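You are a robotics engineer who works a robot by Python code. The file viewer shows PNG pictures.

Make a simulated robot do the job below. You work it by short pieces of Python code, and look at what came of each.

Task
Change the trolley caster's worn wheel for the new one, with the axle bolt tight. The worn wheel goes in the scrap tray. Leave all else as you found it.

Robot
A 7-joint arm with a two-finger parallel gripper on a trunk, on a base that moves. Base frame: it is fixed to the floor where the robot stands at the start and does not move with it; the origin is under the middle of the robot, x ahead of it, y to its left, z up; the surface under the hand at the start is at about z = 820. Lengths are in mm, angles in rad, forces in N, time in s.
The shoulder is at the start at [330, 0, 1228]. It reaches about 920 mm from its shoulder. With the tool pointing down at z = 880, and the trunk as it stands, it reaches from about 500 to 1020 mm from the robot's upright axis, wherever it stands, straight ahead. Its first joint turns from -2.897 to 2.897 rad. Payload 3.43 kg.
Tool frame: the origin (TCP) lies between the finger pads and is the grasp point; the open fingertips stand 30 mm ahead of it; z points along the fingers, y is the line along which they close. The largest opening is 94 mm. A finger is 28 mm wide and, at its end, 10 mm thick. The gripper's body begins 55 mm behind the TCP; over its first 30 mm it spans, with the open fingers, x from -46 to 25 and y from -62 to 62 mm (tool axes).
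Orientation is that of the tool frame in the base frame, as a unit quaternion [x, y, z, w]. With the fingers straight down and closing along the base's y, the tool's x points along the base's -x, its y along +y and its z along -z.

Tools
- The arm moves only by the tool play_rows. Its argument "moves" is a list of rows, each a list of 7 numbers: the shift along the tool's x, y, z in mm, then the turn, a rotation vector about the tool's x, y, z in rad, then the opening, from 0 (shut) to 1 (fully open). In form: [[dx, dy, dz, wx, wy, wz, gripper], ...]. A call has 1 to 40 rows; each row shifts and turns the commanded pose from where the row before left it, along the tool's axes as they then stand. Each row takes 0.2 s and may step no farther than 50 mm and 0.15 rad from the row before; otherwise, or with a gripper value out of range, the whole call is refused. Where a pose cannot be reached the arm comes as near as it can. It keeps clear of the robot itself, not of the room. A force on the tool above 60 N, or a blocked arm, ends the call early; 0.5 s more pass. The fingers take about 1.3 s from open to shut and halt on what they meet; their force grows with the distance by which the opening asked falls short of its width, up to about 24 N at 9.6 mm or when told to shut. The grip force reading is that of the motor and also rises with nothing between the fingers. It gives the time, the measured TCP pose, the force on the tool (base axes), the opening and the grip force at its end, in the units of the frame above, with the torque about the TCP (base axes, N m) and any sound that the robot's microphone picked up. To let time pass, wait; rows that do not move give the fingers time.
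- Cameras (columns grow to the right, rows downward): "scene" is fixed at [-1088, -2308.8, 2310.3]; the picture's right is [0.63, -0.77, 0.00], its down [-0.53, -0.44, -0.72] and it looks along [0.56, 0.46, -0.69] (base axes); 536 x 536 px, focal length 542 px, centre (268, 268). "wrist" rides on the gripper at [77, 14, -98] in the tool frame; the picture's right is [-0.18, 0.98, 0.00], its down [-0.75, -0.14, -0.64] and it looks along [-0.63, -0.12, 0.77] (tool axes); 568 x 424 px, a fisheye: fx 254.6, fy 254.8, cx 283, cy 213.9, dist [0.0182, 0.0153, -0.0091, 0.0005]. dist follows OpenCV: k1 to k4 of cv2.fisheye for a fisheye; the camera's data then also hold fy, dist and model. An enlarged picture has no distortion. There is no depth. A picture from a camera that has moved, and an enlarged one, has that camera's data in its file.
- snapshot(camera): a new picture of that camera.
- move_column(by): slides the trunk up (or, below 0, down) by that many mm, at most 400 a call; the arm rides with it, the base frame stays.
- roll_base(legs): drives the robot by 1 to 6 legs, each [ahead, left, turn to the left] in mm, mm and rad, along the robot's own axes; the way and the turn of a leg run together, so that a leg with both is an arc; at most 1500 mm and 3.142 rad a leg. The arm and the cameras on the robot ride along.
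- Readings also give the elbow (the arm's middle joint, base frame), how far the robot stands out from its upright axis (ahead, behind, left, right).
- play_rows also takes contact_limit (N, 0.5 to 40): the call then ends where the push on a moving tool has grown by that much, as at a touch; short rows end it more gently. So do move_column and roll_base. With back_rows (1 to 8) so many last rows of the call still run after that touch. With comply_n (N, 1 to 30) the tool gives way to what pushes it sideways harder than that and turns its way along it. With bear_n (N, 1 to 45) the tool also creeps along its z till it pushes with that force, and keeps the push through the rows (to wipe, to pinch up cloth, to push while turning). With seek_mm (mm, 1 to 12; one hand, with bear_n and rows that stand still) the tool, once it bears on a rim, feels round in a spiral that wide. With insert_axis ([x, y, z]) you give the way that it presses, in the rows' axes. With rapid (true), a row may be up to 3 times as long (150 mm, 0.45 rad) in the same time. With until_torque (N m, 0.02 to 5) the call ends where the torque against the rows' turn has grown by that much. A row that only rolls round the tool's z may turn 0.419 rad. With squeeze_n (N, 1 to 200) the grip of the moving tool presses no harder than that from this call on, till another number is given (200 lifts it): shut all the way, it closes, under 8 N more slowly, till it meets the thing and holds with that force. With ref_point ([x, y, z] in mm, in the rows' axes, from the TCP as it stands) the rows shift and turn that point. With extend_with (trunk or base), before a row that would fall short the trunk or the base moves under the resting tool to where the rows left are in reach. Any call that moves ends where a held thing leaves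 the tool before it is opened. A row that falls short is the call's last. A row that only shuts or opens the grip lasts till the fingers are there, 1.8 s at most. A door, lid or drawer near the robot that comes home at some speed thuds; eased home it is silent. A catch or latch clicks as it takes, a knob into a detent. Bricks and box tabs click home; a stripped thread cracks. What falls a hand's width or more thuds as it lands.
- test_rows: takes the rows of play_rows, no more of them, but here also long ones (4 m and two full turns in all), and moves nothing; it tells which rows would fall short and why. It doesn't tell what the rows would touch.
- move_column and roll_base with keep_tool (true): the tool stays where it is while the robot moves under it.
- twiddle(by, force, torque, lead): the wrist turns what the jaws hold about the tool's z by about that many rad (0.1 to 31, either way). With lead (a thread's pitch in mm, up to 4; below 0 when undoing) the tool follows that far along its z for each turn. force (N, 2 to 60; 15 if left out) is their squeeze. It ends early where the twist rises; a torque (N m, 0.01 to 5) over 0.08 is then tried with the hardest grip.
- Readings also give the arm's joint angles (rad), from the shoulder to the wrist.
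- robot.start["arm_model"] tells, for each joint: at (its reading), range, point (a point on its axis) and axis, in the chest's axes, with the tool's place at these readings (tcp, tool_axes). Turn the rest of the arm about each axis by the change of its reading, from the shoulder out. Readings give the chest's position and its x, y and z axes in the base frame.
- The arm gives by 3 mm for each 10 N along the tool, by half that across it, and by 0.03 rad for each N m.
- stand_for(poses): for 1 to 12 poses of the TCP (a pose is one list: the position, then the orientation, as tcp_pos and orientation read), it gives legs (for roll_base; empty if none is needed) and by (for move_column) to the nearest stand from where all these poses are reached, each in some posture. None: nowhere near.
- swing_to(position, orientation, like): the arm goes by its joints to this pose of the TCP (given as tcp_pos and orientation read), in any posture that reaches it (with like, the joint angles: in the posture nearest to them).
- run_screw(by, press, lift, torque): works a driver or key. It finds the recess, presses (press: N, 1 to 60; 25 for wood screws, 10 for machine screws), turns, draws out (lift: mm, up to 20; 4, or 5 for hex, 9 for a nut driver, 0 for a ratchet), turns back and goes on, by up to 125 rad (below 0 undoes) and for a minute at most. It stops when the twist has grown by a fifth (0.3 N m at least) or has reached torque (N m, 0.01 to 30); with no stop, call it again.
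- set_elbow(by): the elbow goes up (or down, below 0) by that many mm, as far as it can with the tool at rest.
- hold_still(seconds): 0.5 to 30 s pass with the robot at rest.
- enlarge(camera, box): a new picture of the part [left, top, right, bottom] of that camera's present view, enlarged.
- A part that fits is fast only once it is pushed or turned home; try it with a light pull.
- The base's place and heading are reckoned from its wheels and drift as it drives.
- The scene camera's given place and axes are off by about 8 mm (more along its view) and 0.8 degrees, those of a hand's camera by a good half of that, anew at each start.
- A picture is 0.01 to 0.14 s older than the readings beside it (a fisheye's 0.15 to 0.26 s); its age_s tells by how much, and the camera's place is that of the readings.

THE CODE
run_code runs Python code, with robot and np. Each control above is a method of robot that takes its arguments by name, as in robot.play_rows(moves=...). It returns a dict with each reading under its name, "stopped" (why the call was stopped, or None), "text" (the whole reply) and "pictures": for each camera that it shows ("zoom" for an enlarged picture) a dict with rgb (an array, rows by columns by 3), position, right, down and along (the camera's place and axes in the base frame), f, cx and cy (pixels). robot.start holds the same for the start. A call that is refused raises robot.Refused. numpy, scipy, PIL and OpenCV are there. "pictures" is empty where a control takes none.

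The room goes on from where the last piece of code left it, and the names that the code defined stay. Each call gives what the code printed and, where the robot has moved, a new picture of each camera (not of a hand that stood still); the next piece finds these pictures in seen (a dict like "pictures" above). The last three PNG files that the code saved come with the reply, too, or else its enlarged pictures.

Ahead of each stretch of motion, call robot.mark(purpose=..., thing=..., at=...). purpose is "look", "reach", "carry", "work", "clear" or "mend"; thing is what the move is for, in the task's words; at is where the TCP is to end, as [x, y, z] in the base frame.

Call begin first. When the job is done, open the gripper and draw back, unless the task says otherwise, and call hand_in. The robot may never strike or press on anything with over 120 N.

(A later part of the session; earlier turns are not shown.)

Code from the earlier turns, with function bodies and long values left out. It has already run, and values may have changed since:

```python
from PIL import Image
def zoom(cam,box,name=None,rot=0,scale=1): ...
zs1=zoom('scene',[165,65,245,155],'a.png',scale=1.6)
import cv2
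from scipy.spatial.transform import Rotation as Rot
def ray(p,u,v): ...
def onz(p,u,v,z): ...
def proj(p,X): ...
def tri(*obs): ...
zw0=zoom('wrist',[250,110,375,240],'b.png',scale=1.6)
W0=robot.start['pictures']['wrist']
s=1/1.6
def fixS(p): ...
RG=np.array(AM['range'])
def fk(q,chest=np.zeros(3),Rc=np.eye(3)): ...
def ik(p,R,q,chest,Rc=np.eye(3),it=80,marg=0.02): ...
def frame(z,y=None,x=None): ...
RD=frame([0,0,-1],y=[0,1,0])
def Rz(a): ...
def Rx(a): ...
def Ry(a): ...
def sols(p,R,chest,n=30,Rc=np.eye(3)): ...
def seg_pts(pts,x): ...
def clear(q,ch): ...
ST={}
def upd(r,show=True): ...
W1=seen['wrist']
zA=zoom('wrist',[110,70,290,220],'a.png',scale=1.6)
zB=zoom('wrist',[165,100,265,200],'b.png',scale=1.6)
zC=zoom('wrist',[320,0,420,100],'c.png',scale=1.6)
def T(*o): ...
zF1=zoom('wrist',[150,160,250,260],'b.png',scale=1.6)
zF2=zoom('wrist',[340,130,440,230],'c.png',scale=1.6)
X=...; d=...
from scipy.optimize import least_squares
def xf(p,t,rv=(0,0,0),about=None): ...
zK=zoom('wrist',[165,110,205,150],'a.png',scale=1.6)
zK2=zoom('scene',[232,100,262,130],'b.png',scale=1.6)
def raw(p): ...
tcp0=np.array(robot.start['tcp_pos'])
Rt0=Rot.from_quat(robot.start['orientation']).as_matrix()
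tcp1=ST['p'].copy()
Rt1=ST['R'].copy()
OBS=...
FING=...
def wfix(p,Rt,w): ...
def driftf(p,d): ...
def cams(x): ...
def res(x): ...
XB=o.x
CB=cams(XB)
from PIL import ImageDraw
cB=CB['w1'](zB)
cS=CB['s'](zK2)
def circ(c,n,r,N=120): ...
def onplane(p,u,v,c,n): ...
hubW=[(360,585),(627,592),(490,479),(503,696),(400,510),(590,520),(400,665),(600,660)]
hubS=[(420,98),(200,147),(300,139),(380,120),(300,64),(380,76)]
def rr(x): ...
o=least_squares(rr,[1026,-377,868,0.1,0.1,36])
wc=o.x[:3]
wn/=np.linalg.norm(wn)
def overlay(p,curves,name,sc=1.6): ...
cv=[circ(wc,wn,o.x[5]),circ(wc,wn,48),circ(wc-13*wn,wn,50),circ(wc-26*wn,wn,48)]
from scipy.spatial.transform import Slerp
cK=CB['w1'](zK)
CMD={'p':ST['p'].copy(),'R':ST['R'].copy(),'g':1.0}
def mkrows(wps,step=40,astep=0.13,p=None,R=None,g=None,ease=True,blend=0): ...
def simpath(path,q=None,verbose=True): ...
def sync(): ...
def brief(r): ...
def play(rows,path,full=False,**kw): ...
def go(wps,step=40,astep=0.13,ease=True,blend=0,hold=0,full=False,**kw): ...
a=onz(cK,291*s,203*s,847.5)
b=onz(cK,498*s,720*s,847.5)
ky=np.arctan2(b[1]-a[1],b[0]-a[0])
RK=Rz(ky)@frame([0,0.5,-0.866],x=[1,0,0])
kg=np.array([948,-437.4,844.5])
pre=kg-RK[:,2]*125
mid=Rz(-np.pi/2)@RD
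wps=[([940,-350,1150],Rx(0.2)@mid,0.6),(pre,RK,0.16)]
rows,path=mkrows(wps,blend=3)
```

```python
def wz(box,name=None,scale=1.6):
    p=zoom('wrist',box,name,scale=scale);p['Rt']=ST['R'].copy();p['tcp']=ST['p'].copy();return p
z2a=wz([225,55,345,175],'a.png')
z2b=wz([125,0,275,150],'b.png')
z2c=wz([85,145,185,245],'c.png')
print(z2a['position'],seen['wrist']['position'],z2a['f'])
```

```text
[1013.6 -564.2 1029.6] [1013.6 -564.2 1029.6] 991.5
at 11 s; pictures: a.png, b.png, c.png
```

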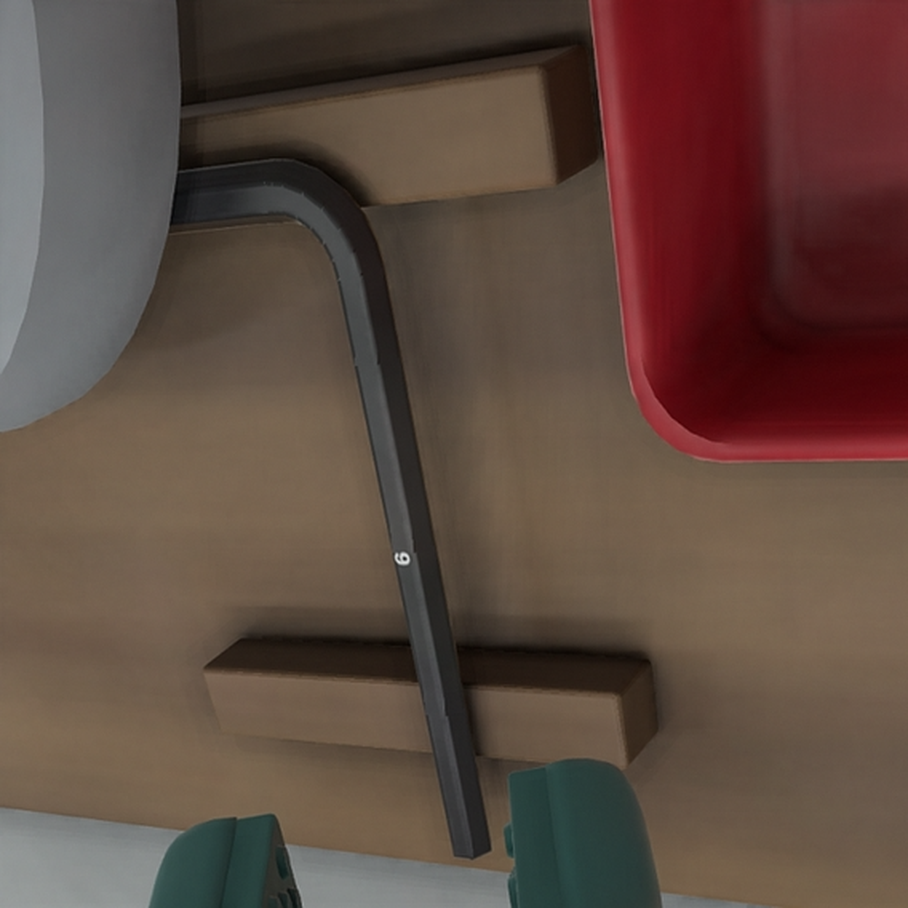

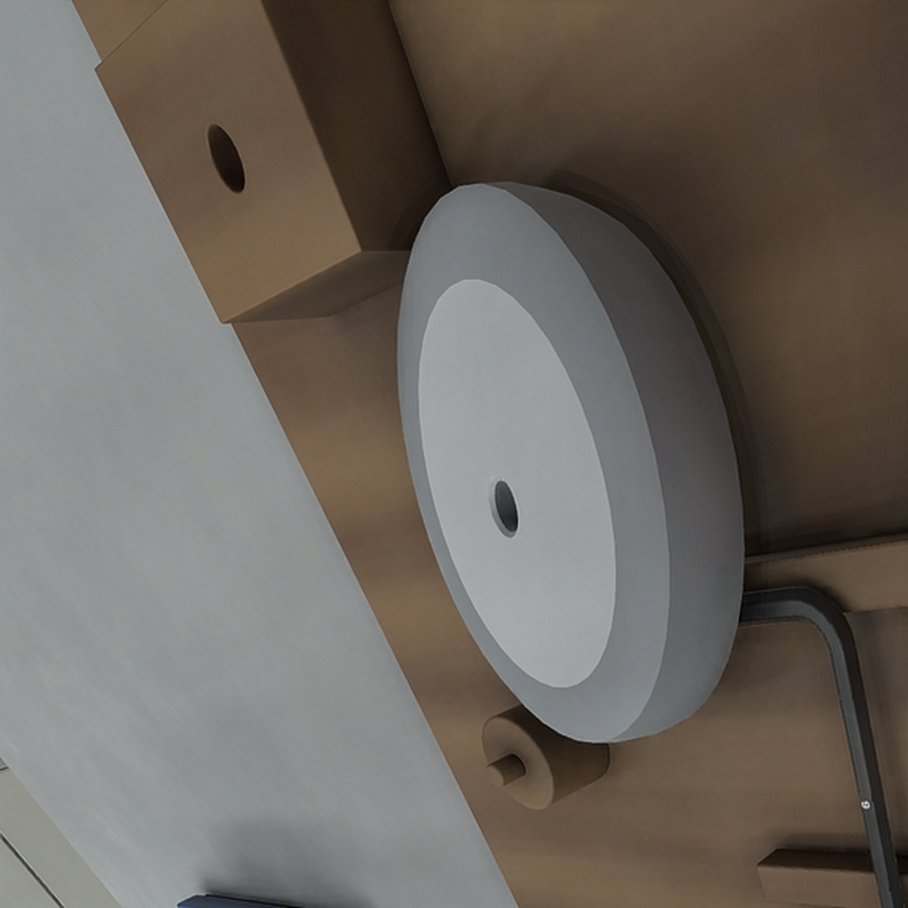

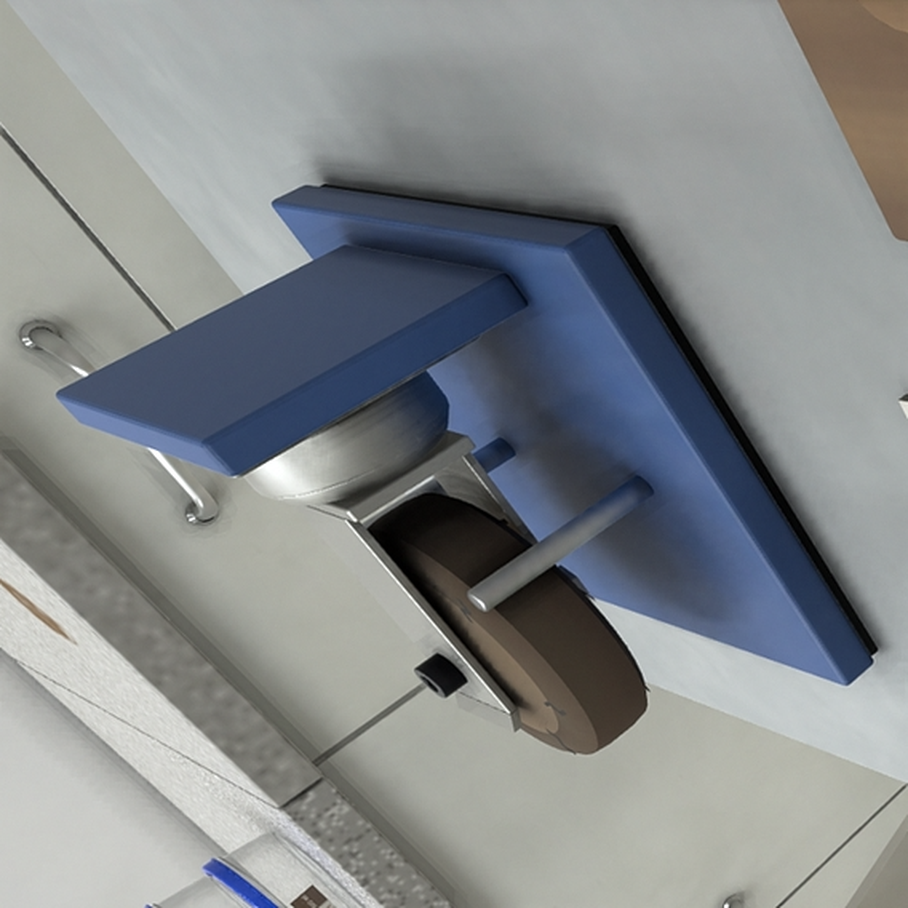

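```python
for p in (zB,zC,zK,zA,zF1,zF2): p['Rt']=Rt1;p['tcp']=tcp1
def add(n,*obs):
    OBS.setdefault(n,[])
    for p,u,v in obs: OBS[n].append(('w',p,u,v))
add('six',(z2a,402,559));add('r1a',(z2a,625,767));add('r1b',(z2a,620,694))
add('r1c',(zK,648,252),(z2a,221,733));add('r1d',(zK,676,331),(z2a,204,668))
add('r2a',(zK,373,779),(z2a,557,184));add('r2b',(zK,398,841),(z2a,543,66))
add('new',(z2b,503,508));add('hole',(z2b,226,158));add('blk1',(z2b,361,251));add('blk3',(zB,823,690),(z2b,222,322));add('blk4',(zB,849,800),(z2b,96,68))
add('peg',(zB,631,354),(z2b,494,774))
add('bolt',(z2c,430,681));add('pinR',(z2c,478,603));add('baseFR',(z2c,848,684));add('baseBR',(z2c,566,247));add('uprR',(z2c,203,442));add('uprL',(z2c,57,395))
def bundle(verbose=True,sig_t=0.5,sig_r=0.0015):
    global XB,CB,PTS,VW
    names=list(OBS)
    views=[]
    for n in names:
        for k,p,u,v in OBS[n]:
            if k in('w','w1'):
                key=tuple(np.round(p['position'],1))
                if key not in views:views.append(key)
    nv=len(views);o0=16+6*nv
    def cam(x,k,p):
        if k=='s':return xf(p,x[:3],x[3:6])
        if k=='w0':return driftf(wfix(p,Rt0,x[6:12]),x[12:16])
        i=views.index(tuple(np.round(p['position'],1)));e=x[16+6*i:22+6*i]
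        return xf(wfix(p,p['Rt'],x[6:12]),e[:3],e[3:],about=p['tcp'])
    def res(x):
        d=x[12:16];r=[];cache={}
        for i,n in enumerate(names):
            X=x[o0+3*i:o0+3+3*i]
            for k,p,u,v in OBS[n]:
                if id(p) not in cache:cache[id(p)]=cam(x,k,p)
                r+=list((proj(cache[id(p)],X)*1.6-[u,v])/2.5)
        for k,p,t,uv in FING:
            if k=='s0':
                X=tcp0+Rt0@t;X=np.array([225,-172,0])+Rz(d[2])@(X-[225,-172,0])+[d[0],d[1],d[3]];r+=list((proj(cam(x,'s',p),X)*1.6-uv)/4)
            elif k=='s1': r+=list((proj(cam(x,'s',p),tcp1+Rt1@t)*1.6-uv)/4)
            else: r+=list((proj(wfix(p,p['Rt'],x[6:12]),p['tcp']+p['Rt']@t)*1.6-uv)/8)
        r+=list(x[:3]/15)+list(x[3:6]/0.012)+list(x[6:9]/3)+list(x[9:12]/0.006)+list(d/[12,12,0.015,1.5])
        r+=list((x[16:o0].reshape(-1,6)/([sig_t]*3+[sig_r]*3)).ravel())
        return np.array(r)
    x0=np.r_[XB[:16],np.zeros(6*nv),np.concatenate([T(*[(p,u,v) for k,p,u,v in OBS[n]])[0] for n in names])]
    o=least_squares(res,x0,x_scale='jac',loss='soft_l1',max_nfev=25);XB=o.x
    PTS={n:XB[o0+3*i:o0+3+3*i] for i,n in enumerate(names)}
    VW={v:XB[16+6*i:22+6*i] for i,v in enumerate(views)}
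    print('cost',o.cost,len(o.fun),'scene',XB[:6],'wrist',XB[6:9],XB[9:12]*1000,'drift',XB[12:16])
    for v in VW:print(v,VW[v][:3],VW[v][3:]*1000)
    if verbose:
        for n in names:print(n,PTS[n],[round(float(np.linalg.norm(proj(cam(XB,k,p),PTS[n])*1.6-[u,v])),1) for k,p,u,v in OBS[n]])
def WC(p):
    q=wfix(p,p['Rt'],XB[6:12]);e=VW.get(tuple(np.round(p['position'],1)))
    return q if e is None else xf(q,e[:3],e[3:],about=p['tcp'])
def SC(p): return xf(p,XB[:3],XB[3:6])
bundle()
```

```text
cost 30.452809662141505 190 scene [ 3.445 15.624  7.976  0.001  0.011 -0.009] wrist [ 0.413 -1.463 -1.108] [-7.301 -0.305 -4.514] drift [ 7.291 -7.739  0.     0.714]
(np.float64(798.2), np.float64(-182.1), np.float64(1360.6)) [-0.591  0.131  1.691] [-0.18   1.028 -0.67 ]
(np.float64(1013.6), np.float64(-564.2), np.float64(1029.6)) [-0.104 -0.399 -0.551] [-1.284 -0.483 -0.622]
bolt [776.779  -6.253 914.69 ] [1.5, 0.7, 1.7, 0.9]
pinR [807.643 -51.116 900.297] [1.1, 3.2, 1.8, 1.7]
pinL [813.163  34.893 898.518] [0.9, 0.3, 2.0]
baseFR [727.324 -93.028 838.014] [0.9, 1.6, 1.5, 1.4]
baseFL [738.101  86.483 835.869] [1.1, 2.0]
baseBR [ 895.241 -102.773  838.488] [1.4, 1.1, 0.7]
forkR [760.148 -23.185 907.185] [0.2, 0.3]
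forkL [762.143  12.762 906.829] [0.4, 0.3]
forkBR [841.638 -28.1   906.999] [0.5, 0.4]
forkBL [844.552   8.088 906.61 ] [2.0, 2.0]
uprR [886.865 -62.613 928.457] [1.1, 3.0, 1.1]
uprL [891.916  36.552 927.983] [3.2, 7.5, 2.5, 2.7]
cr1 [761.872 -49.196 899.875] [0.8, 0.7]
cr2 [781.671  39.625 899.523] [0.5, 0.9]
new [1023.476 -376.649  872.203] [0.8, 0.2, 0.5]
hole [1091.151 -327.853  863.351] [1.1, 0.8, 0.6]
six [ 947.702 -436.621  851.954] [0.3, 1.4, 0.8]
r1a [ 913.871 -461.051  844.957] [0.1, 5.6, 2.8]
r1b [ 924.886 -461.803  844.865] [1.1, 2.3, 0.5]
blk1 [1069.718 -355.553  863.157] [0.6, 1.0, 0.9]
blk2 [1108.389 -358.163  863.655] [0.3, 0.4]
r1c [ 917.969 -387.711  845.176] [0.8, 1.0]
r1d [ 929.319 -388.425  844.899] [0.3, 0.3]
r2a [ 986.883 -465.172  845.173] [1.8, 1.1]
r2b [ 998.045 -465.992  845.23 ] [0.8, 0.6]
blk3 [1073.514 -297.155  862.66 ] [0.9, 0.5]
blk4 [1112.74  -299.197  862.503] [1.3, 0.7]
peg [ 967.542 -319.951  866.093] [1.6, 1.7]
at 11 s; pictures: none, as the robot has not moved
```

```python
c2=WC(z2a)
a=onz(c2,464*s,855*s,851.6);m=onz(c2,402*s,559*s,851.6);b=onz(c2,351*s,300*s,851.6);print(a,m,b,np.degrees(np.arctan2(b[1]-a[1],b[0]-a[0])))
print('short',onz(c2,180*s,208*s,851.6),onz(c2,270*s,200*s,851.6))
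ky=np.radians(-3.3)
RK=Rz(ky)@frame([0,0.5,-0.866],x=[1,0,0])
kg=np.array([946,-436.5,848.4])
sync()
r=go([(kg-RK[:,2]*45,RK,0.15)],step=25)
z3a=wz([215,85,345,215],'a.png')
```

```text
[ 901.721 -434.076  851.6  ] [ 947.576 -436.226  851.6  ] [ 979.632 -438.205  851.6  ] -3.033350681842248
short [ 992.806 -416.234  851.6  ] [ 991.706 -430.114  851.6  ]
t 12.1 tcp [943.5, -461.3, 889.5] F [-0.3, -0.4, 0.1] T [-0.01, -0.01, 0.02] w 15.0 gf 0.1 | stop: None
   q [0.229, 1.265, 1.955, 0.991, -1.339, -1.588, 1.871] elbow [883.8, -282.1, 1231.9] dp [-1.205 -2.337  2.129] dR [ 0.001  0.002 -0.004] {}
at 12 s; pictures: scene, wrist, a.png
```

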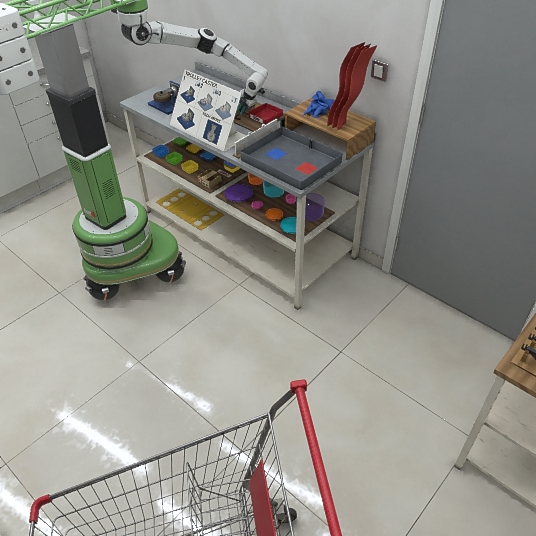

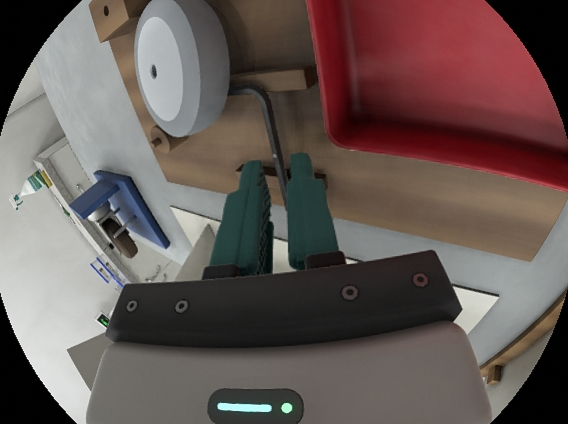

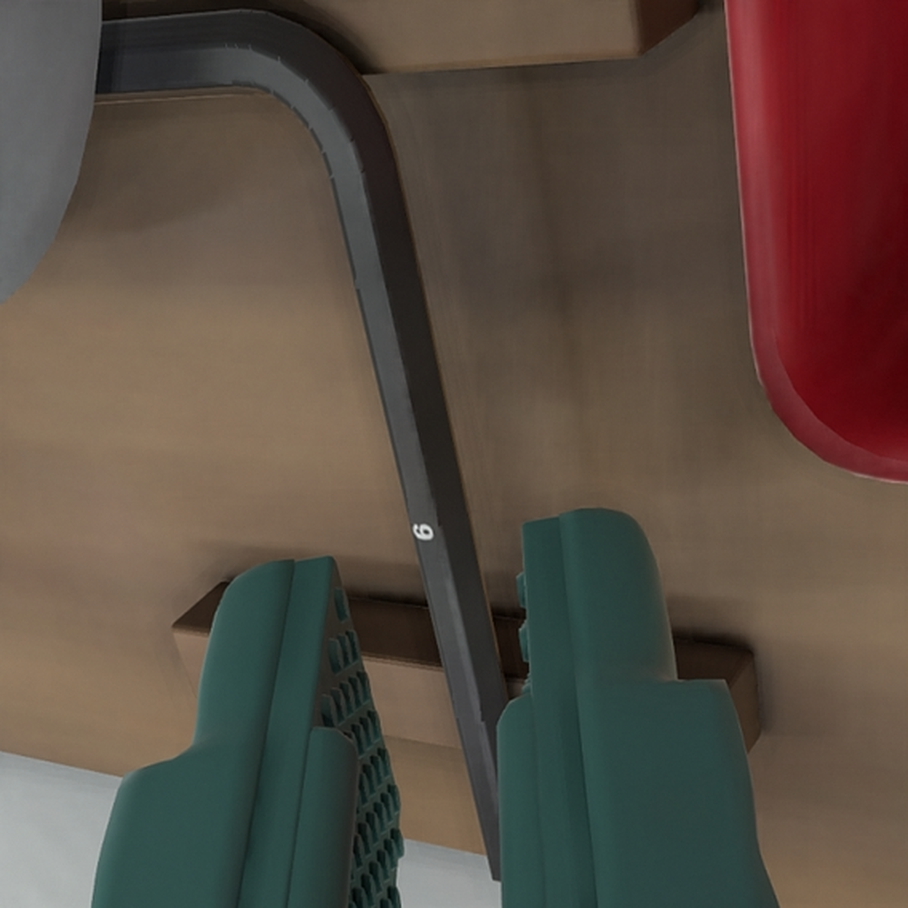

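```python
CAMT=Rt0.T@(W0['position']-tcp0);CAMR=Rt0.T@np.array([W0['right'],W0['down'],W0['along']]).T
print(CAMT,ST['R'].T@(z3a['position']-ST['p']),z3a['position'],seen['wrist']['position'],ST['r']['pictures']['wrist']['position'])
sn=robot.snapshot(camera='wrist');print(sn.keys(),sn['pictures']['wrist']['position'])
add('six',(z3a,423,532));add('r1d',(z3a,172,627));add('r2a',(z3a,640,57))
FING+=[('w',z3a,[14,-9,30],(331,557)),('w',z3a,[14,9,30],(524,521))]
bundle(False)
c3=WC(z3a);print(PTS['six'],proj(c3,PTS['six'])*1.6)
for t in ([14,-9,30],[14,9,30]):print(proj(wfix(z3a,z3a['Rt'],XB[6:12]),ST['p']+ST['R']@t)*1.6)
axis=PTS['six']-[0,0,3.3]
print('key axis in tool',ST['R'].T@(axis-ST['p']))
o,d=ray(wfix(z3a,z3a['Rt'],XB[6:12]),423*s,532*s);X=o+d*(PTS['six'][2]-o[2])/d[2];print(X,ST['R'].T@(X-[0,0,3.3]-ST['p']))
```

```text
Traceback (most recent call last):
  File "code21", line 3, in <module>
    print(CAMT,ST['R'].T@(z3a['position']-ST['p']),z3a['position'],seen['wrist']['position'],ST['r']['pictures']['wrist']['position'])
                                                                                             ~~~~~~~~~~~~~~~~~~~^^^^^^^^^
KeyError: 'wrist'
at 12 s; pictures: none, as the robot has not moved
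```

```python
print(CAMT,ST['R'].T@(z3a['position']-ST['p']),z3a['position'],seen['wrist']['position'])
sn=robot.snapshot(camera='wrist');print(sn.keys(),sn['pictures']['wrist']['position'])
add('six',(z3a,423,532));add('r1d',(z3a,172,627));add('r2a',(z3a,640,57))
FING+=[('w',z3a,[14,-9,30],(331,557)),('w',z3a,[14,9,30],(524,521))]
bundle(False)
c3=WC(z3a);print(PTS['six'],proj(c3,PTS['six'])*1.6)
for t in ([14,-9,30],[14,9,30]):print(proj(wfix(z3a,z3a['Rt'],XB[6:12]),ST['p']+ST['R']@t)*1.6)
axis=PTS['six']-[0,0,3.3]
print('key axis in tool',ST['R'].T@(axis-ST['p']))
o,d=ray(wfix(z3a,z3a['Rt'],XB[6:12]),423*s,532*s);X=o+d*(PTS['six'][2]-o[2])/d[2];print(X,ST['R'].T@(X-[0,0,3.3]-ST['p']))
```

```text
[ 78.105  15.3   -97.556] [ 74.308  14.557 -98.932] [1014.  -527.9  967.7] [1014.  -527.9  967.7]
dict_keys(['stopped', 'text', 'taken', 'pictures']) [1014.  -527.9  967.7]
cost 37.02421499348087 206 scene [ 5.967 18.393  6.213  0.001  0.012 -0.009] wrist [ 0.909 -0.801 -1.026] [-6.77  -0.685 -5.134] drift [ 7.921 -7.858 -0.001  0.025]
(np.float64(798.2), np.float64(-182.1), np.float64(1360.6)) [-0.436  0.163  0.704] [-0.085  0.361  0.298]
(np.float64(1013.6), np.float64(-564.2), np.float64(1029.6)) [ 0.181  0.313 -0.76 ] [-0.922 -0.202 -0.048]
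(np.float64(1014.0), np.float64(-527.9), np.float64(967.7)) [-0.089 -1.272 -0.058] [-0.119  0.098  0.268]
[ 948.281 -435.959  850.965] [423.495 533.403]
[339.817 521.49 ]
[541.295 486.531]
key axis in tool [ 3.297 -1.208 49.019]
[ 948.479 -434.625  850.965] [ 3.412 -2.371 49.691]
at 12 s; pictures: none, as the robot has not moved
```

```python
CAMT=np.array([76.5,15.3,-98.3])
def camR(p):return np.array([p['right'],p['down'],p['along']]).T
CAMR=Rot.from_matrix(np.array([Rt0.T@camR(W0),Rt1.T@camR(W1),z2a['Rt'].T@camR(z2a),z3a['Rt'].T@camR(z3a)])).mean().as_matrix()
def tag(p):
    p['Rt']=Rot.from_matrix(camR(p)@CAMR.T).as_matrix();p['tcp']=p['position']-p['Rt']@CAMT;return p
for p in (zB,zC,zK,zA,zF1,zF2,z2a,z2b,z2c,z3a):
    t0=p['tcp'].copy();R_=p['Rt'].copy();tag(p);print(p['tcp']-t0,Rot.from_matrix(p['Rt']@R_.T).as_rotvec()*1000)
tcp1=zB['tcp'].copy();Rt1=zB['Rt'].copy();tag(zw0);tcp0=zw0['tcp'].copy()
def wz(box,name=None,scale=1.6):
    return tag(zoom('wrist',box,name,scale=scale))
bundle(True)
for k,p,t,uv in FING:
    if k=='w':print(t,uv,proj(wfix(p,p['Rt'],XB[6:12]),p['tcp']+p['Rt']@t)*1.6)
def toolcam(p):
    """the picture's camera in tool axes"""
    q=wfix(p,p['Rt'],XB[6:12]);o=dict(q);o['position']=p['Rt'].T@(q['position']-p['tcp'])
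    for k in('right','down','along'):o[k]=p['Rt'].T@q[k]
    return o
c3=wfix(z3a,z3a['Rt'],XB[6:12]);X=onz(c3,423*s,532*s,PTS['six'][2]);print(X,z3a['Rt'].T@(X-[0,0,3.3]-z3a['tcp']))
```

```text
[-0.809  1.617 -0.741] [0.153 0.503 0.635]
[-0.809  1.617 -0.741] [0.153 0.503 0.635]
[-0.809  1.617 -0.741] [0.153 0.503 0.635]
[-0.809  1.617 -0.741] [0.153 0.503 0.635]
[-0.809  1.617 -0.741] [0.153 0.503 0.635]
[-0.809  1.617 -0.741] [0.153 0.503 0.635]
[-2.141 -1.238  0.508] [0.515 1.839 0.414]
[-2.141 -1.238  0.508] [0.515 1.839 0.414]
[-2.141 -1.238  0.508] [0.515 1.839 0.414]
[-2.087  0.553  0.929] [ 0.568 -0.448 -0.665]
cost 22.745754740374867 206 scene [ 6.978 20.133  4.561  0.001  0.012 -0.009] wrist [ 1.079 -0.     0.392] [-6.057 -0.993 -6.056] drift [ 7.919 -8.073 -0.002  0.007]
(np.float64(798.2), np.float64(-182.1), np.float64(1360.6)) [-0.439  0.092  0.425] [-0.276  0.431  0.101]
(np.float64(1013.6), np.float64(-564.2), np.float64(1029.6)) [ 0.166  0.719 -0.524] [-0.877 -0.169 -0.062]
(np.float64(1014.0), np.float64(-527.9), np.float64(967.7)) [-0.148 -0.724  0.046] [-0.057  0.143  0.283]
bolt [776.528  -6.36  913.643] [1.0, 0.3, 0.6, 1.2]
pinR [807.486 -51.029 899.141] [0.8, 2.1, 1.0, 1.6]
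pinL [812.581  34.484 897.774] [1.0, 0.2, 1.2]
baseFR [727.435 -92.951 836.876] [0.7, 1.3, 1.4, 1.1]
baseFL [738.267  86.099 834.711] [1.0, 1.7]
baseBR [ 895.065 -102.457  837.377] [1.2, 0.2, 1.0]
forkR [759.957 -23.235 906.326] [0.4, 0.5]
forkL [761.878  12.523 906.054] [0.0, 0.0]
forkBR [840.919 -28.142 906.606] [0.5, 0.5]
forkBL [843.438   7.963 905.767] [0.2, 0.3]
uprR [886.565 -62.318 927.329] [1.4, 2.0, 0.4]
uprL [891.68   36.546 926.793] [2.3, 4.8, 2.3, 2.9]
cr1 [761.704 -49.158 899.069] [0.6, 0.7]
cr2 [781.201  39.127 899.094] [0.7, 0.9]
new [1024.01  -375.301  870.013] [1.1, 0.1, 0.7]
hole [1091.793 -326.295  861.126] [1.4, 0.6, 0.3]
six [ 948.377 -435.473  849.648] [1.0, 1.4, 1.5, 1.7]
r1a [ 914.511 -460.055  842.818] [0.5, 3.3, 1.8]
r1b [ 925.495 -460.782  842.722] [1.3, 1.2, 1.4]
blk1 [1070.335 -354.09   860.941] [0.2, 0.8, 0.5]
blk2 [1108.948 -356.758  861.294] [0.1, 0.1]
r1c [ 918.414 -386.667  843.048] [0.4, 0.5]
r1d [ 929.859 -387.337  842.682] [0.1, 1.3, 1.1]
r2a [ 987.463 -464.1    843.087] [2.9, 2.0, 1.5]
r2b [ 998.773 -464.916  842.907] [0.4, 0.3]
blk3 [1073.961 -295.689  860.64 ] [0.0, 0.0]
blk4 [1113.355 -297.588  860.399] [2.1, 0.6]
peg [ 967.816 -318.717  864.076] [1.8, 1.8]
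[14, -48.5, 30] (445, 148) [449.086 145.733]
[-14, -48.5, 30] (588, 440) [589.325 444.419]
[14, 48.5, 30] (174, 222) [170.221 223.887]
[-14, 48.5, 30] (166, 545) [162.417 535.284]
[14, -9, 30] (331, 557) [326.548 557.397]
[14, 9, 30] (524, 521) [527.819 523.217]
[ 948.732 -434.806  849.648] [ 5.762 -0.711 51.341]
at 12 s; pictures: none, as the robot has not moved
```

```python
def rel(d,w=(0,0,0)):
    return CMD['p']+CMD['R']@np.array(d,float),CMD['R']@Rot.from_rotvec(w).as_matrix()
p,R=rel([2.5,-0.7,28.3])
r=go([(p,R,0.15)],step=5,contact_limit=4)
if not r['stopped']:
    r=go([(CMD['p'],None,0.0)],hold=2)
z4a=wz([215,85,345,215],'a.png')
print(z4a['tcp'])
```

```text
t 14.0 tcp [949.7, -446.9, 864.6] F [0.2, 0.4, -0.5] T [-0.03, -0.01, 0.01] w 15.0 gf 0.1 | stop: None
   q [0.213, 1.225, 1.967, 0.951, -1.307, -1.55, 1.899] elbow [881.0, -277.6, 1219.0] dp [ 1.65  -2.525  1.387] dR [ 0.003  0.002 -0.004] {}
t 15.2 tcp [949.2, -447.4, 864.2] F [-0.1, 0.1, 1.0] T [0.0, 0.02, 0.03] w 5.4 gf 24.4 | stop: None
   q [0.216, 1.223, 1.967, 0.949, -1.307, -1.55, 1.899] elbow [878.0, -278.2, 1218.7] dp [ 1.15  -3.025  0.987] dR [ 0.003 -0.001 -0.003] {'mean force': [0.26, 0.34, 0.14]}
[ 947.905 -445.902  865.203]
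at 15 s; pictures: scene, wrist, a.png
```

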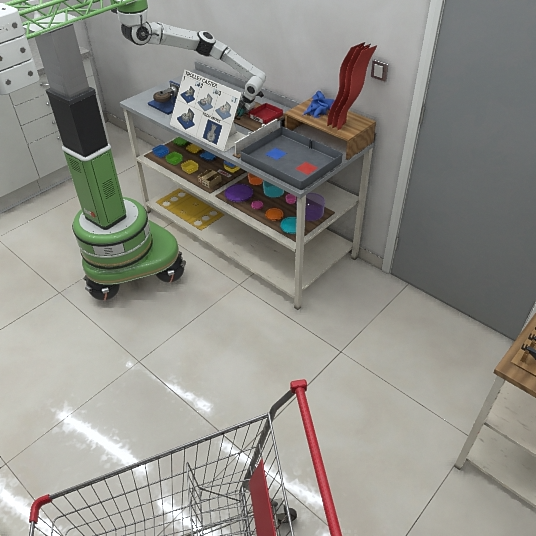

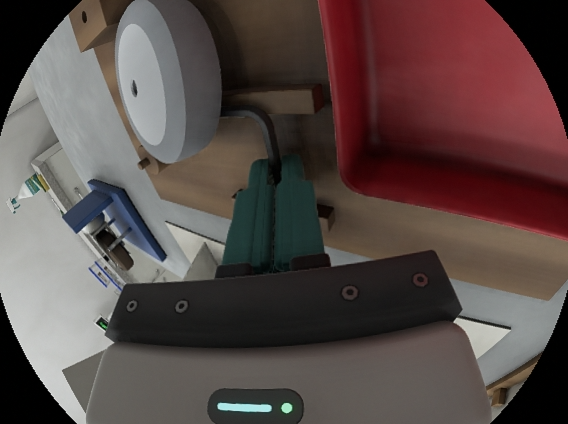

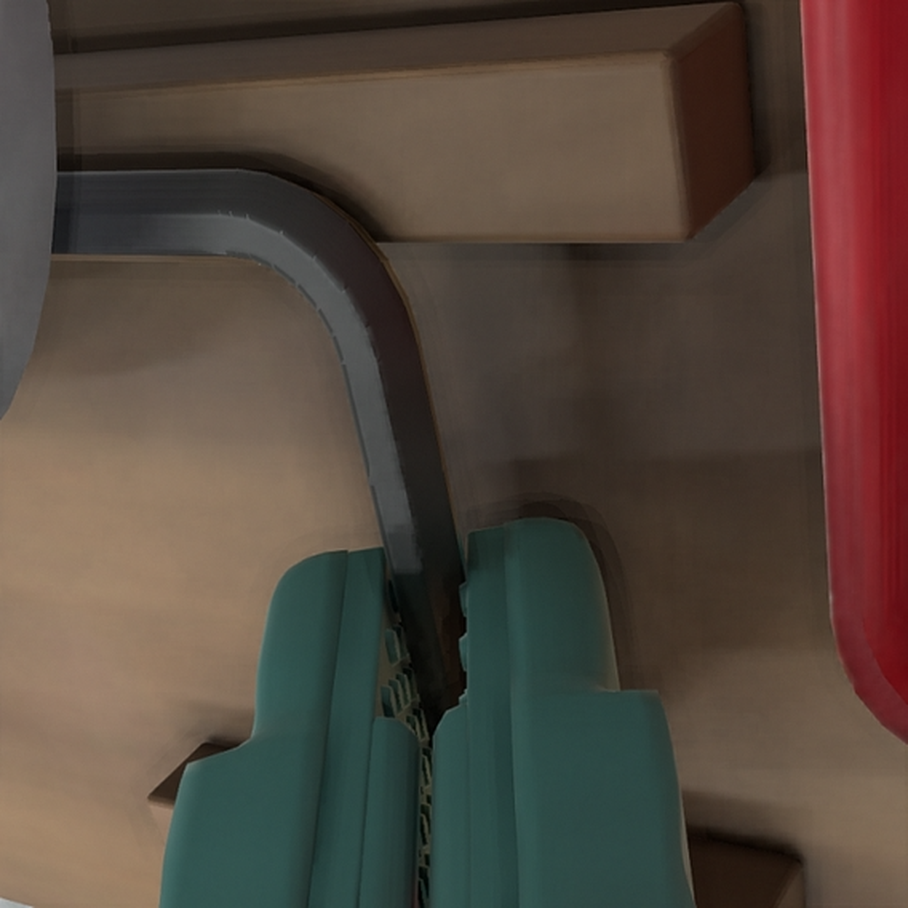

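```python
KEYHOME=(z4a['tcp'].copy(),z4a['Rt'].copy());KEYCMD=(CMD['p'].copy(),CMD['R'].copy())
robot.mark(purpose='carry',thing='hex key',at=[777,15,960])
r=go([(CMD['p']+[-5,-15,1.0],None,0)],step=4,contact_limit=8)
z5a=wz([170,60,320,210],'a.png')
```

```text
t 16.8 tcp [944.9, -463.0, 866.4] F [1.3, 0.2, 0.1] T [0.01, -0.02, 0.03] w 5.4 gf 24.1 | stop: None
   q [0.257, 1.218, 1.948, 0.911, -1.311, -1.56, 1.902] elbow [875.8, -291.7, 1219.5] dp [ 1.85  -3.625  2.187] dR [ 0.003  0.002 -0.004] {}
at 17 s; pictures: scene, wrist, a.png
```

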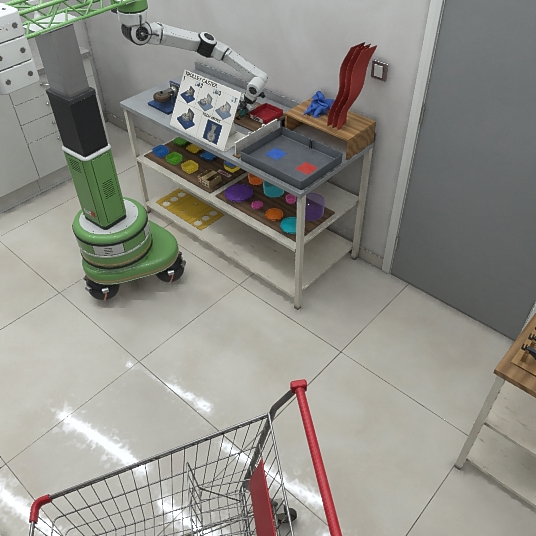

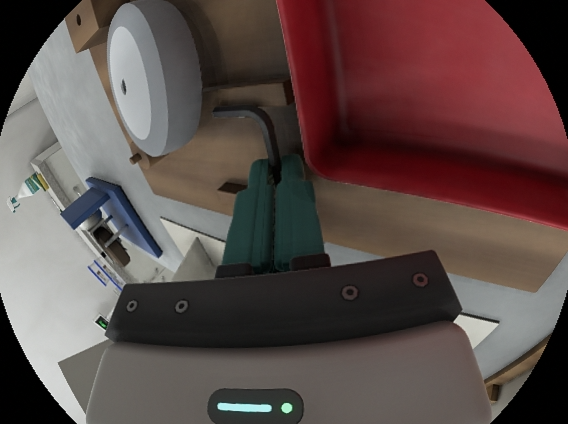

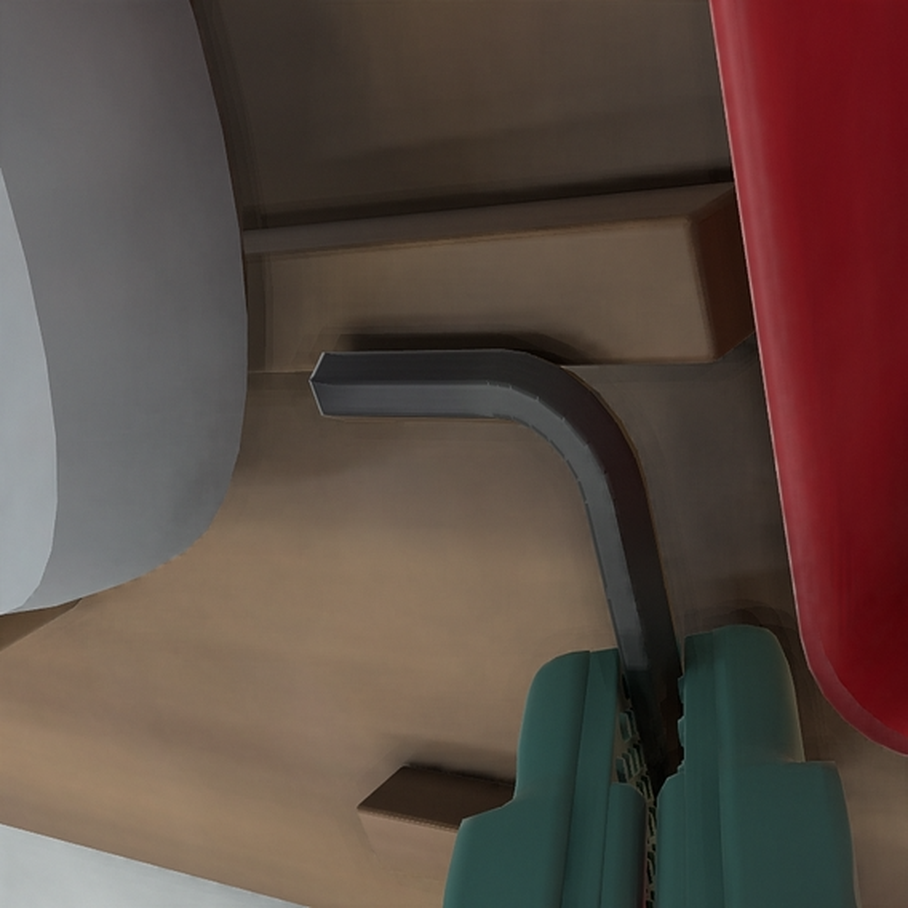

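```python
def crop(p,c,half,name,gain=1.0,gamma=1.0,out=900,curves=None):
    """c in 1.6-scale px; returns function mapping crop px -> picture px"""
    u0,v0=c[0]/1.6-half,c[1]/1.6-half;k=out/(2*half)
    M=np.array([[k,0,-k*u0+0.5*k-0.5],[0,k,-k*v0+0.5*k-0.5]])
    im=cv2.warpAffine(p['rgb'],M,(out,out),flags=cv2.INTER_CUBIC).astype(float)
    im=np.clip(255*((im*gain)/255)**gamma,0,255).astype(np.uint8);im=Image.fromarray(im)
    if curves:
        d=ImageDraw.Draw(im);cols=['red','lime','yellow','cyan','magenta','orange']
        for i,(cam,C) in enumerate(curves):
            P=[tuple((proj(cam,X)-[u0,v0])*k) for X in C]
            if len(P)==1:
                u,v=P[0];d.line([(u-8,v),(u+8,v)],fill=cols[i%6]);d.line([(u,v-8),(u,v+8)],fill=cols[i%6])
            else:d.line(P,fill=cols[i%6],width=1)
    im.save(name)
    return lambda u,v:(u0+u/k,v0+v/k)
f1=crop(zw0,(448,458),30,'a.png',gain=3,gamma=0.8)
f2=crop(zC,(523,236),30,'b.png',gain=3,gamma=0.8)
z5b=wz([205,85,295,175],'c.png')
```

```text
at 17 s; pictures: a.png, b.png, c.png
```

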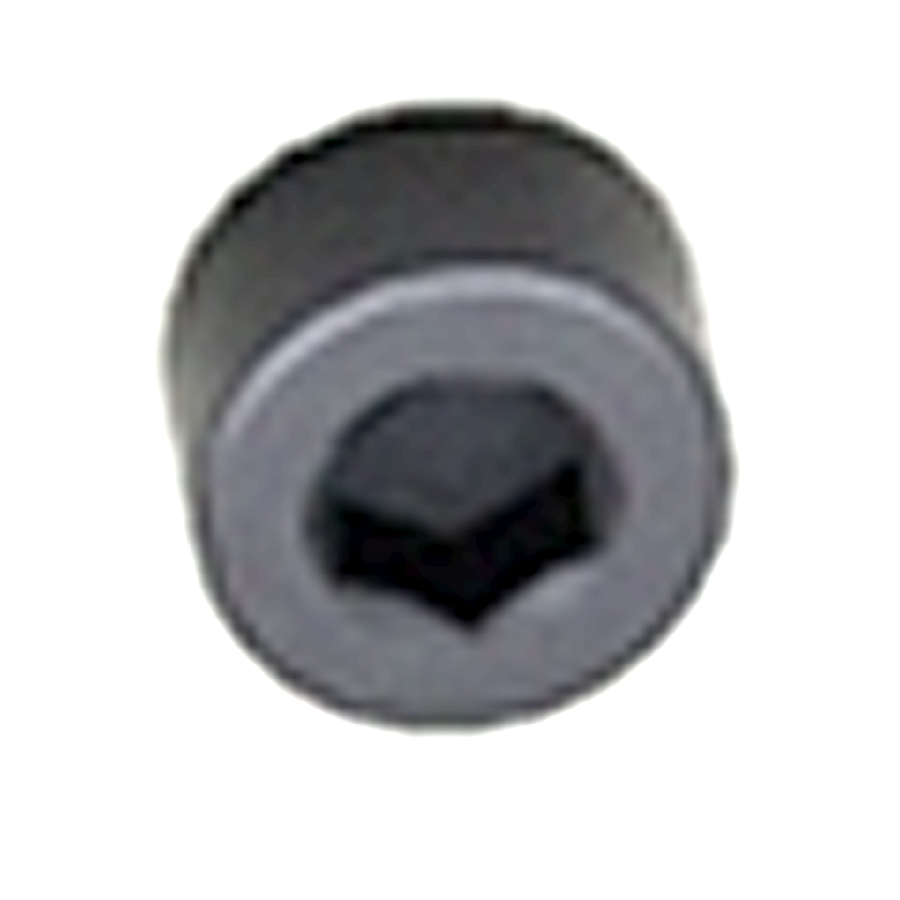

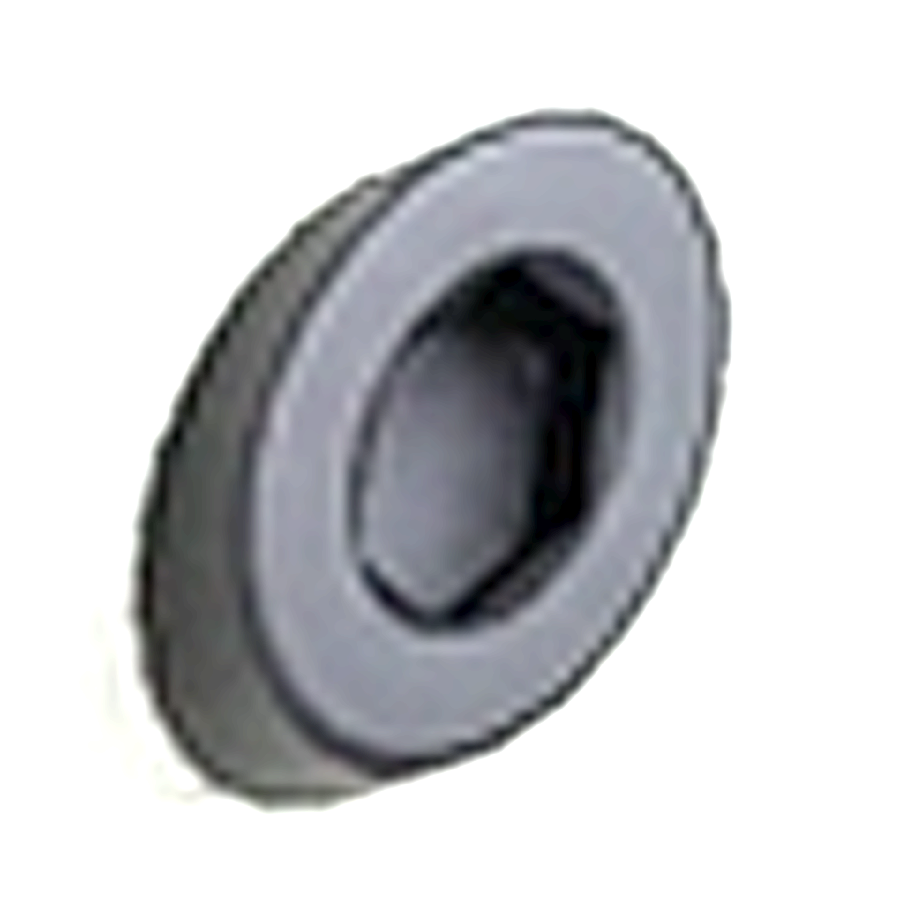

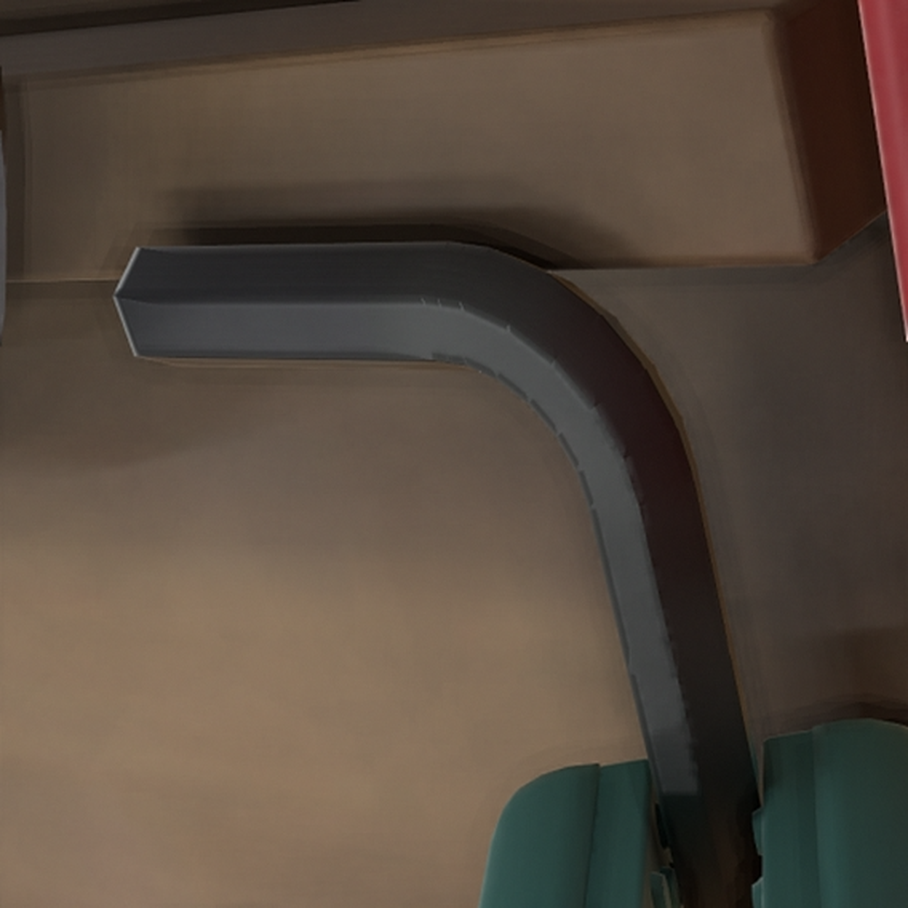

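```python
cw0=driftf(wfix(zw0,Rt0,XB[6:12]),XB[12:16]);cC=WC(zC);B=PTS['bolt'].copy()
for cam,f,c,vs in ((cw0,f1,(466,495),[(472,635),(333,585),(598,548)]),(cC,f2,(492,440),[(435,628),(588,515),(615,325),(520,255)])):
    c0=onz(cam,*f(*c),B[2]);print('centre',c0)
    for v in vs:
        d=onz(cam,*f(*v),B[2]-0.3)-c0;print('  ',np.linalg.norm(d[:2]),np.degrees(np.arctan2(d[1],d[0]))%60)
RK0=np.array([[1,0,0],[0,-0.8660254,0.5],[0,-0.5,-0.8660254]]).T  # key axes (long,short,normal) in tool axes
def keyframe(x):
    return np.array([x[0],x[5],x[1]]),Rot.from_rotvec([x[3],x[4],x[6]]).as_matrix()@RK0
HR=6/np.sqrt(3)
def shortpt(x,a,t):
    o,K=keyframe(x);a=np.radians(a);return o+K@[HR*np.cos(a),t,HR*np.sin(a)]
def longpt(x,a,t):
    o,K=keyframe(x);a=np.radians(a);return o+K@[-t,-HR*np.cos(a),HR*np.sin(a)]
def ldist(cam,A,Bp,uv):
    a=proj(cam,A)*1.6;b=proj(cam,Bp)*1.6;d=(b-a)/np.linalg.norm(b-a);e=np.array(uv)-a;return d[0]*e[1]-d[1]*e[0]
tc=toolcam(z5b)
def rk(x):
    r=[]
    for a,uv in ((0,(137,247)),(60,(114,295)),(120,(136,357))): r+=list((proj(tc,shortpt(x,a,x[2]))*1.6-uv)/2)
    for a,uv in ((0,(420,241)),(60,(420,303)),(120,(400,359))): r.append(ldist(tc,shortpt(x,a,10),shortpt(x,a,30),uv)/2)
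    for a,uvs in ((120,[(603,550),(648,760)]),(60,[(651,550),(697,790)]),(0,[(711,550),(755,790)])):
        for uv in uvs:r.append(ldist(tc,longpt(x,a,10),longpt(x,a,40),uv)/3)
    r+=[(x[1]-22.5)/1.0,x[3]/0.03,x[4]/0.015,x[5]/0.5,x[6]/0.005]
    return r
o=least_squares(rk,[45,23,30,0,0,0,0]);KX=o.x;print(KX,o.cost,o.fun)
ko,KR=keyframe(KX);KTIP=ko+KR[:,1]*KX[2];print('tip in tool',KTIP,KR)
```

```text
centre [776.838  -6.153 913.643]
   4.05593503193124 56.747975454922326
   3.946043113148781 1.4114462722218946
   3.706442015674676 53.343752456495196
centre [776.785  -5.996 913.643]
   3.6402690704262795 46.2633494938842
   3.589033409745623 56.49901571019335
   3.5640915780320404 59.0031335611732
   3.604917446893507 55.12556850630139
[43.59  22.656 32.952 -0.011  0.011  0.614  0.005] 11.558004120135738 [ 0.3    0.134  0.022  0.527 -0.31  -0.729  1.622 -2.805  1.273 -1.331  0.274 -0.611  1.792 -1.019  0.633  0.156 -0.351  0.752  1.228  0.946]
tip in tool [ 43.912 -27.747  39.429] [[ 1.     0.01  -0.007]
 [ 0.005 -0.861 -0.509]
 [-0.011  0.509 -0.861]]
at 17 s; pictures: none, as the robot has not moved
```

```python
W1=tag(W1)
TL=tri((SC(zs1),235*s,41*s),(WC(W1),272,46));TR=tri((SC(zs1),777*s,267*s),(WC(W1),17,134));print(TL,TR)
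BL=onz(SC(zs1),95*s,567*s,824);BR=onz(SC(zs1),607*s,820*s,824);print(BL,BR)
TL=TL[0];TR=TR[0]
CARD=np.array([(BL*(1-u)+BR*u)*(1-t)+(TL*(1-u)+TR*u)*t for t in np.linspace(0,1,14) for u in np.linspace(0,1,22)])
HAND=np.array([[x,y,z] for x in(-46,25) for y in(-62,62) for z in(-55,-110)]+[[x,y,30] for x in(-14,14) for y in (-15,15)]+[[x,y,z] for x in(60,110) for y in(-8,36) for z in(-85,-125)])
def simpath(path,q=None,verbose=True):
    q=ST['q'].copy() if q is None else q;worst=0;cl=1e9;hc=1e9;mg=9
    for p,R,g in path:
        q,e=ik(p,R,q,ST['ch'],ST['Rc']);worst=max(worst,e);cl=min(cl,clear(q,ST['ch']))
        H=p+HAND@R.T;hc=min(hc,np.linalg.norm(H[:,None]-CARD[None],axis=2).min());mg=min(mg,np.min(np.minimum(q-RG[:,0],RG[:,1]-q)))
    if verbose:print('rows',len(path),'err',round(worst,4),'arm-card',round(cl),'hand-card',round(hc),'margin',round(mg,2),'q',q,'elbow',fk(q,ST['ch'])[2][3])
    return q
def keypose(tip,hdeg):
    xa=np.radians(hdeg+90);L=np.array([np.cos(xa),np.sin(xa),0]);Sx=np.array([0,0,-1.]);Kw=np.array([L,Sx,np.cross(L,Sx)]).T
    R=Kw@KR.T;return np.array(tip)-R@KTIP,R
B=np.array([776.7,-6.1,913.6])
sync()
pH,RH=keypose(B+[0,0,25],-93.3);print(pH,RH)
Rm=Slerp([0,1],Rot.from_matrix([CMD['R'],RH]))
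wps=[(CMD['p']+[-6,0,60],None,0,25),([935,-270,1020],Rm(0.35).as_matrix(),0),([900,-60,1050],Rm(0.75).as_matrix(),0),(pH+[10,0,50],RH,0),(pH,RH,0,25)]
rows,path=mkrows(wps,step=45,blend=1.5);q=simpath(path);print(robot.test_rows(moves=rows)['text'])
for h in (-63,-33,-3): q=simpath([(*keypose(B-[0,0,4],h),0)],q)
```

```text
(array([ 804.74 , -192.264, 1085.387]), [1.71, 1.71]) (array([ 781.022, -607.952, 1087.134]), [0.31, 0.31])
[ 657.216 -182.291  824.   ] [ 639.17  -595.256  824.   ]
[734.597  16.493 982.982] [[ 0.998 -0.025 -0.061]
 [-0.065 -0.509 -0.859]
 [-0.01   0.861 -0.509]]
rows 20 err 0.3602 arm-card 149 hand-card 70 margin 0.04 q [-2.115  0.766  1.694  1.865 -1.739 -1.901  2.964] elbow [ 450.297   65.556 1086.616]
would fall short: row 14, 15, 16, 17, 18, 19, 20 (row 14: joint 7 at its end (1 is at the shoulder); short by 17.0 mm and 0.035 rad; another posture of the arm reaches the last pose; with extend_with the robot looks for a place from which the rows are in reach)
rows 1 err 0.319 arm-card 371 hand-card 143 margin 0.04 q [-2.587  0.75   1.93   1.791 -1.715 -1.601  2.964] elbow [ 361.632  -12.899 1076.757]
rows 1 err 0.0503 arm-card 304 hand-card 128 margin 0.03 q [-2.828  0.907  2.312  2.046 -1.65  -0.998  2.964] elbow [ 295.359  -59.348 1108.539]
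rows 1 err 0.1034 arm-card 247 hand-card 103 margin 0.03 q [-2.828  1.01   2.437  2.258 -1.113 -0.513  2.19 ] elbow [ 273.01   -55.643 1135.58 ]
at 17 s; pictures: scene, wrist
```

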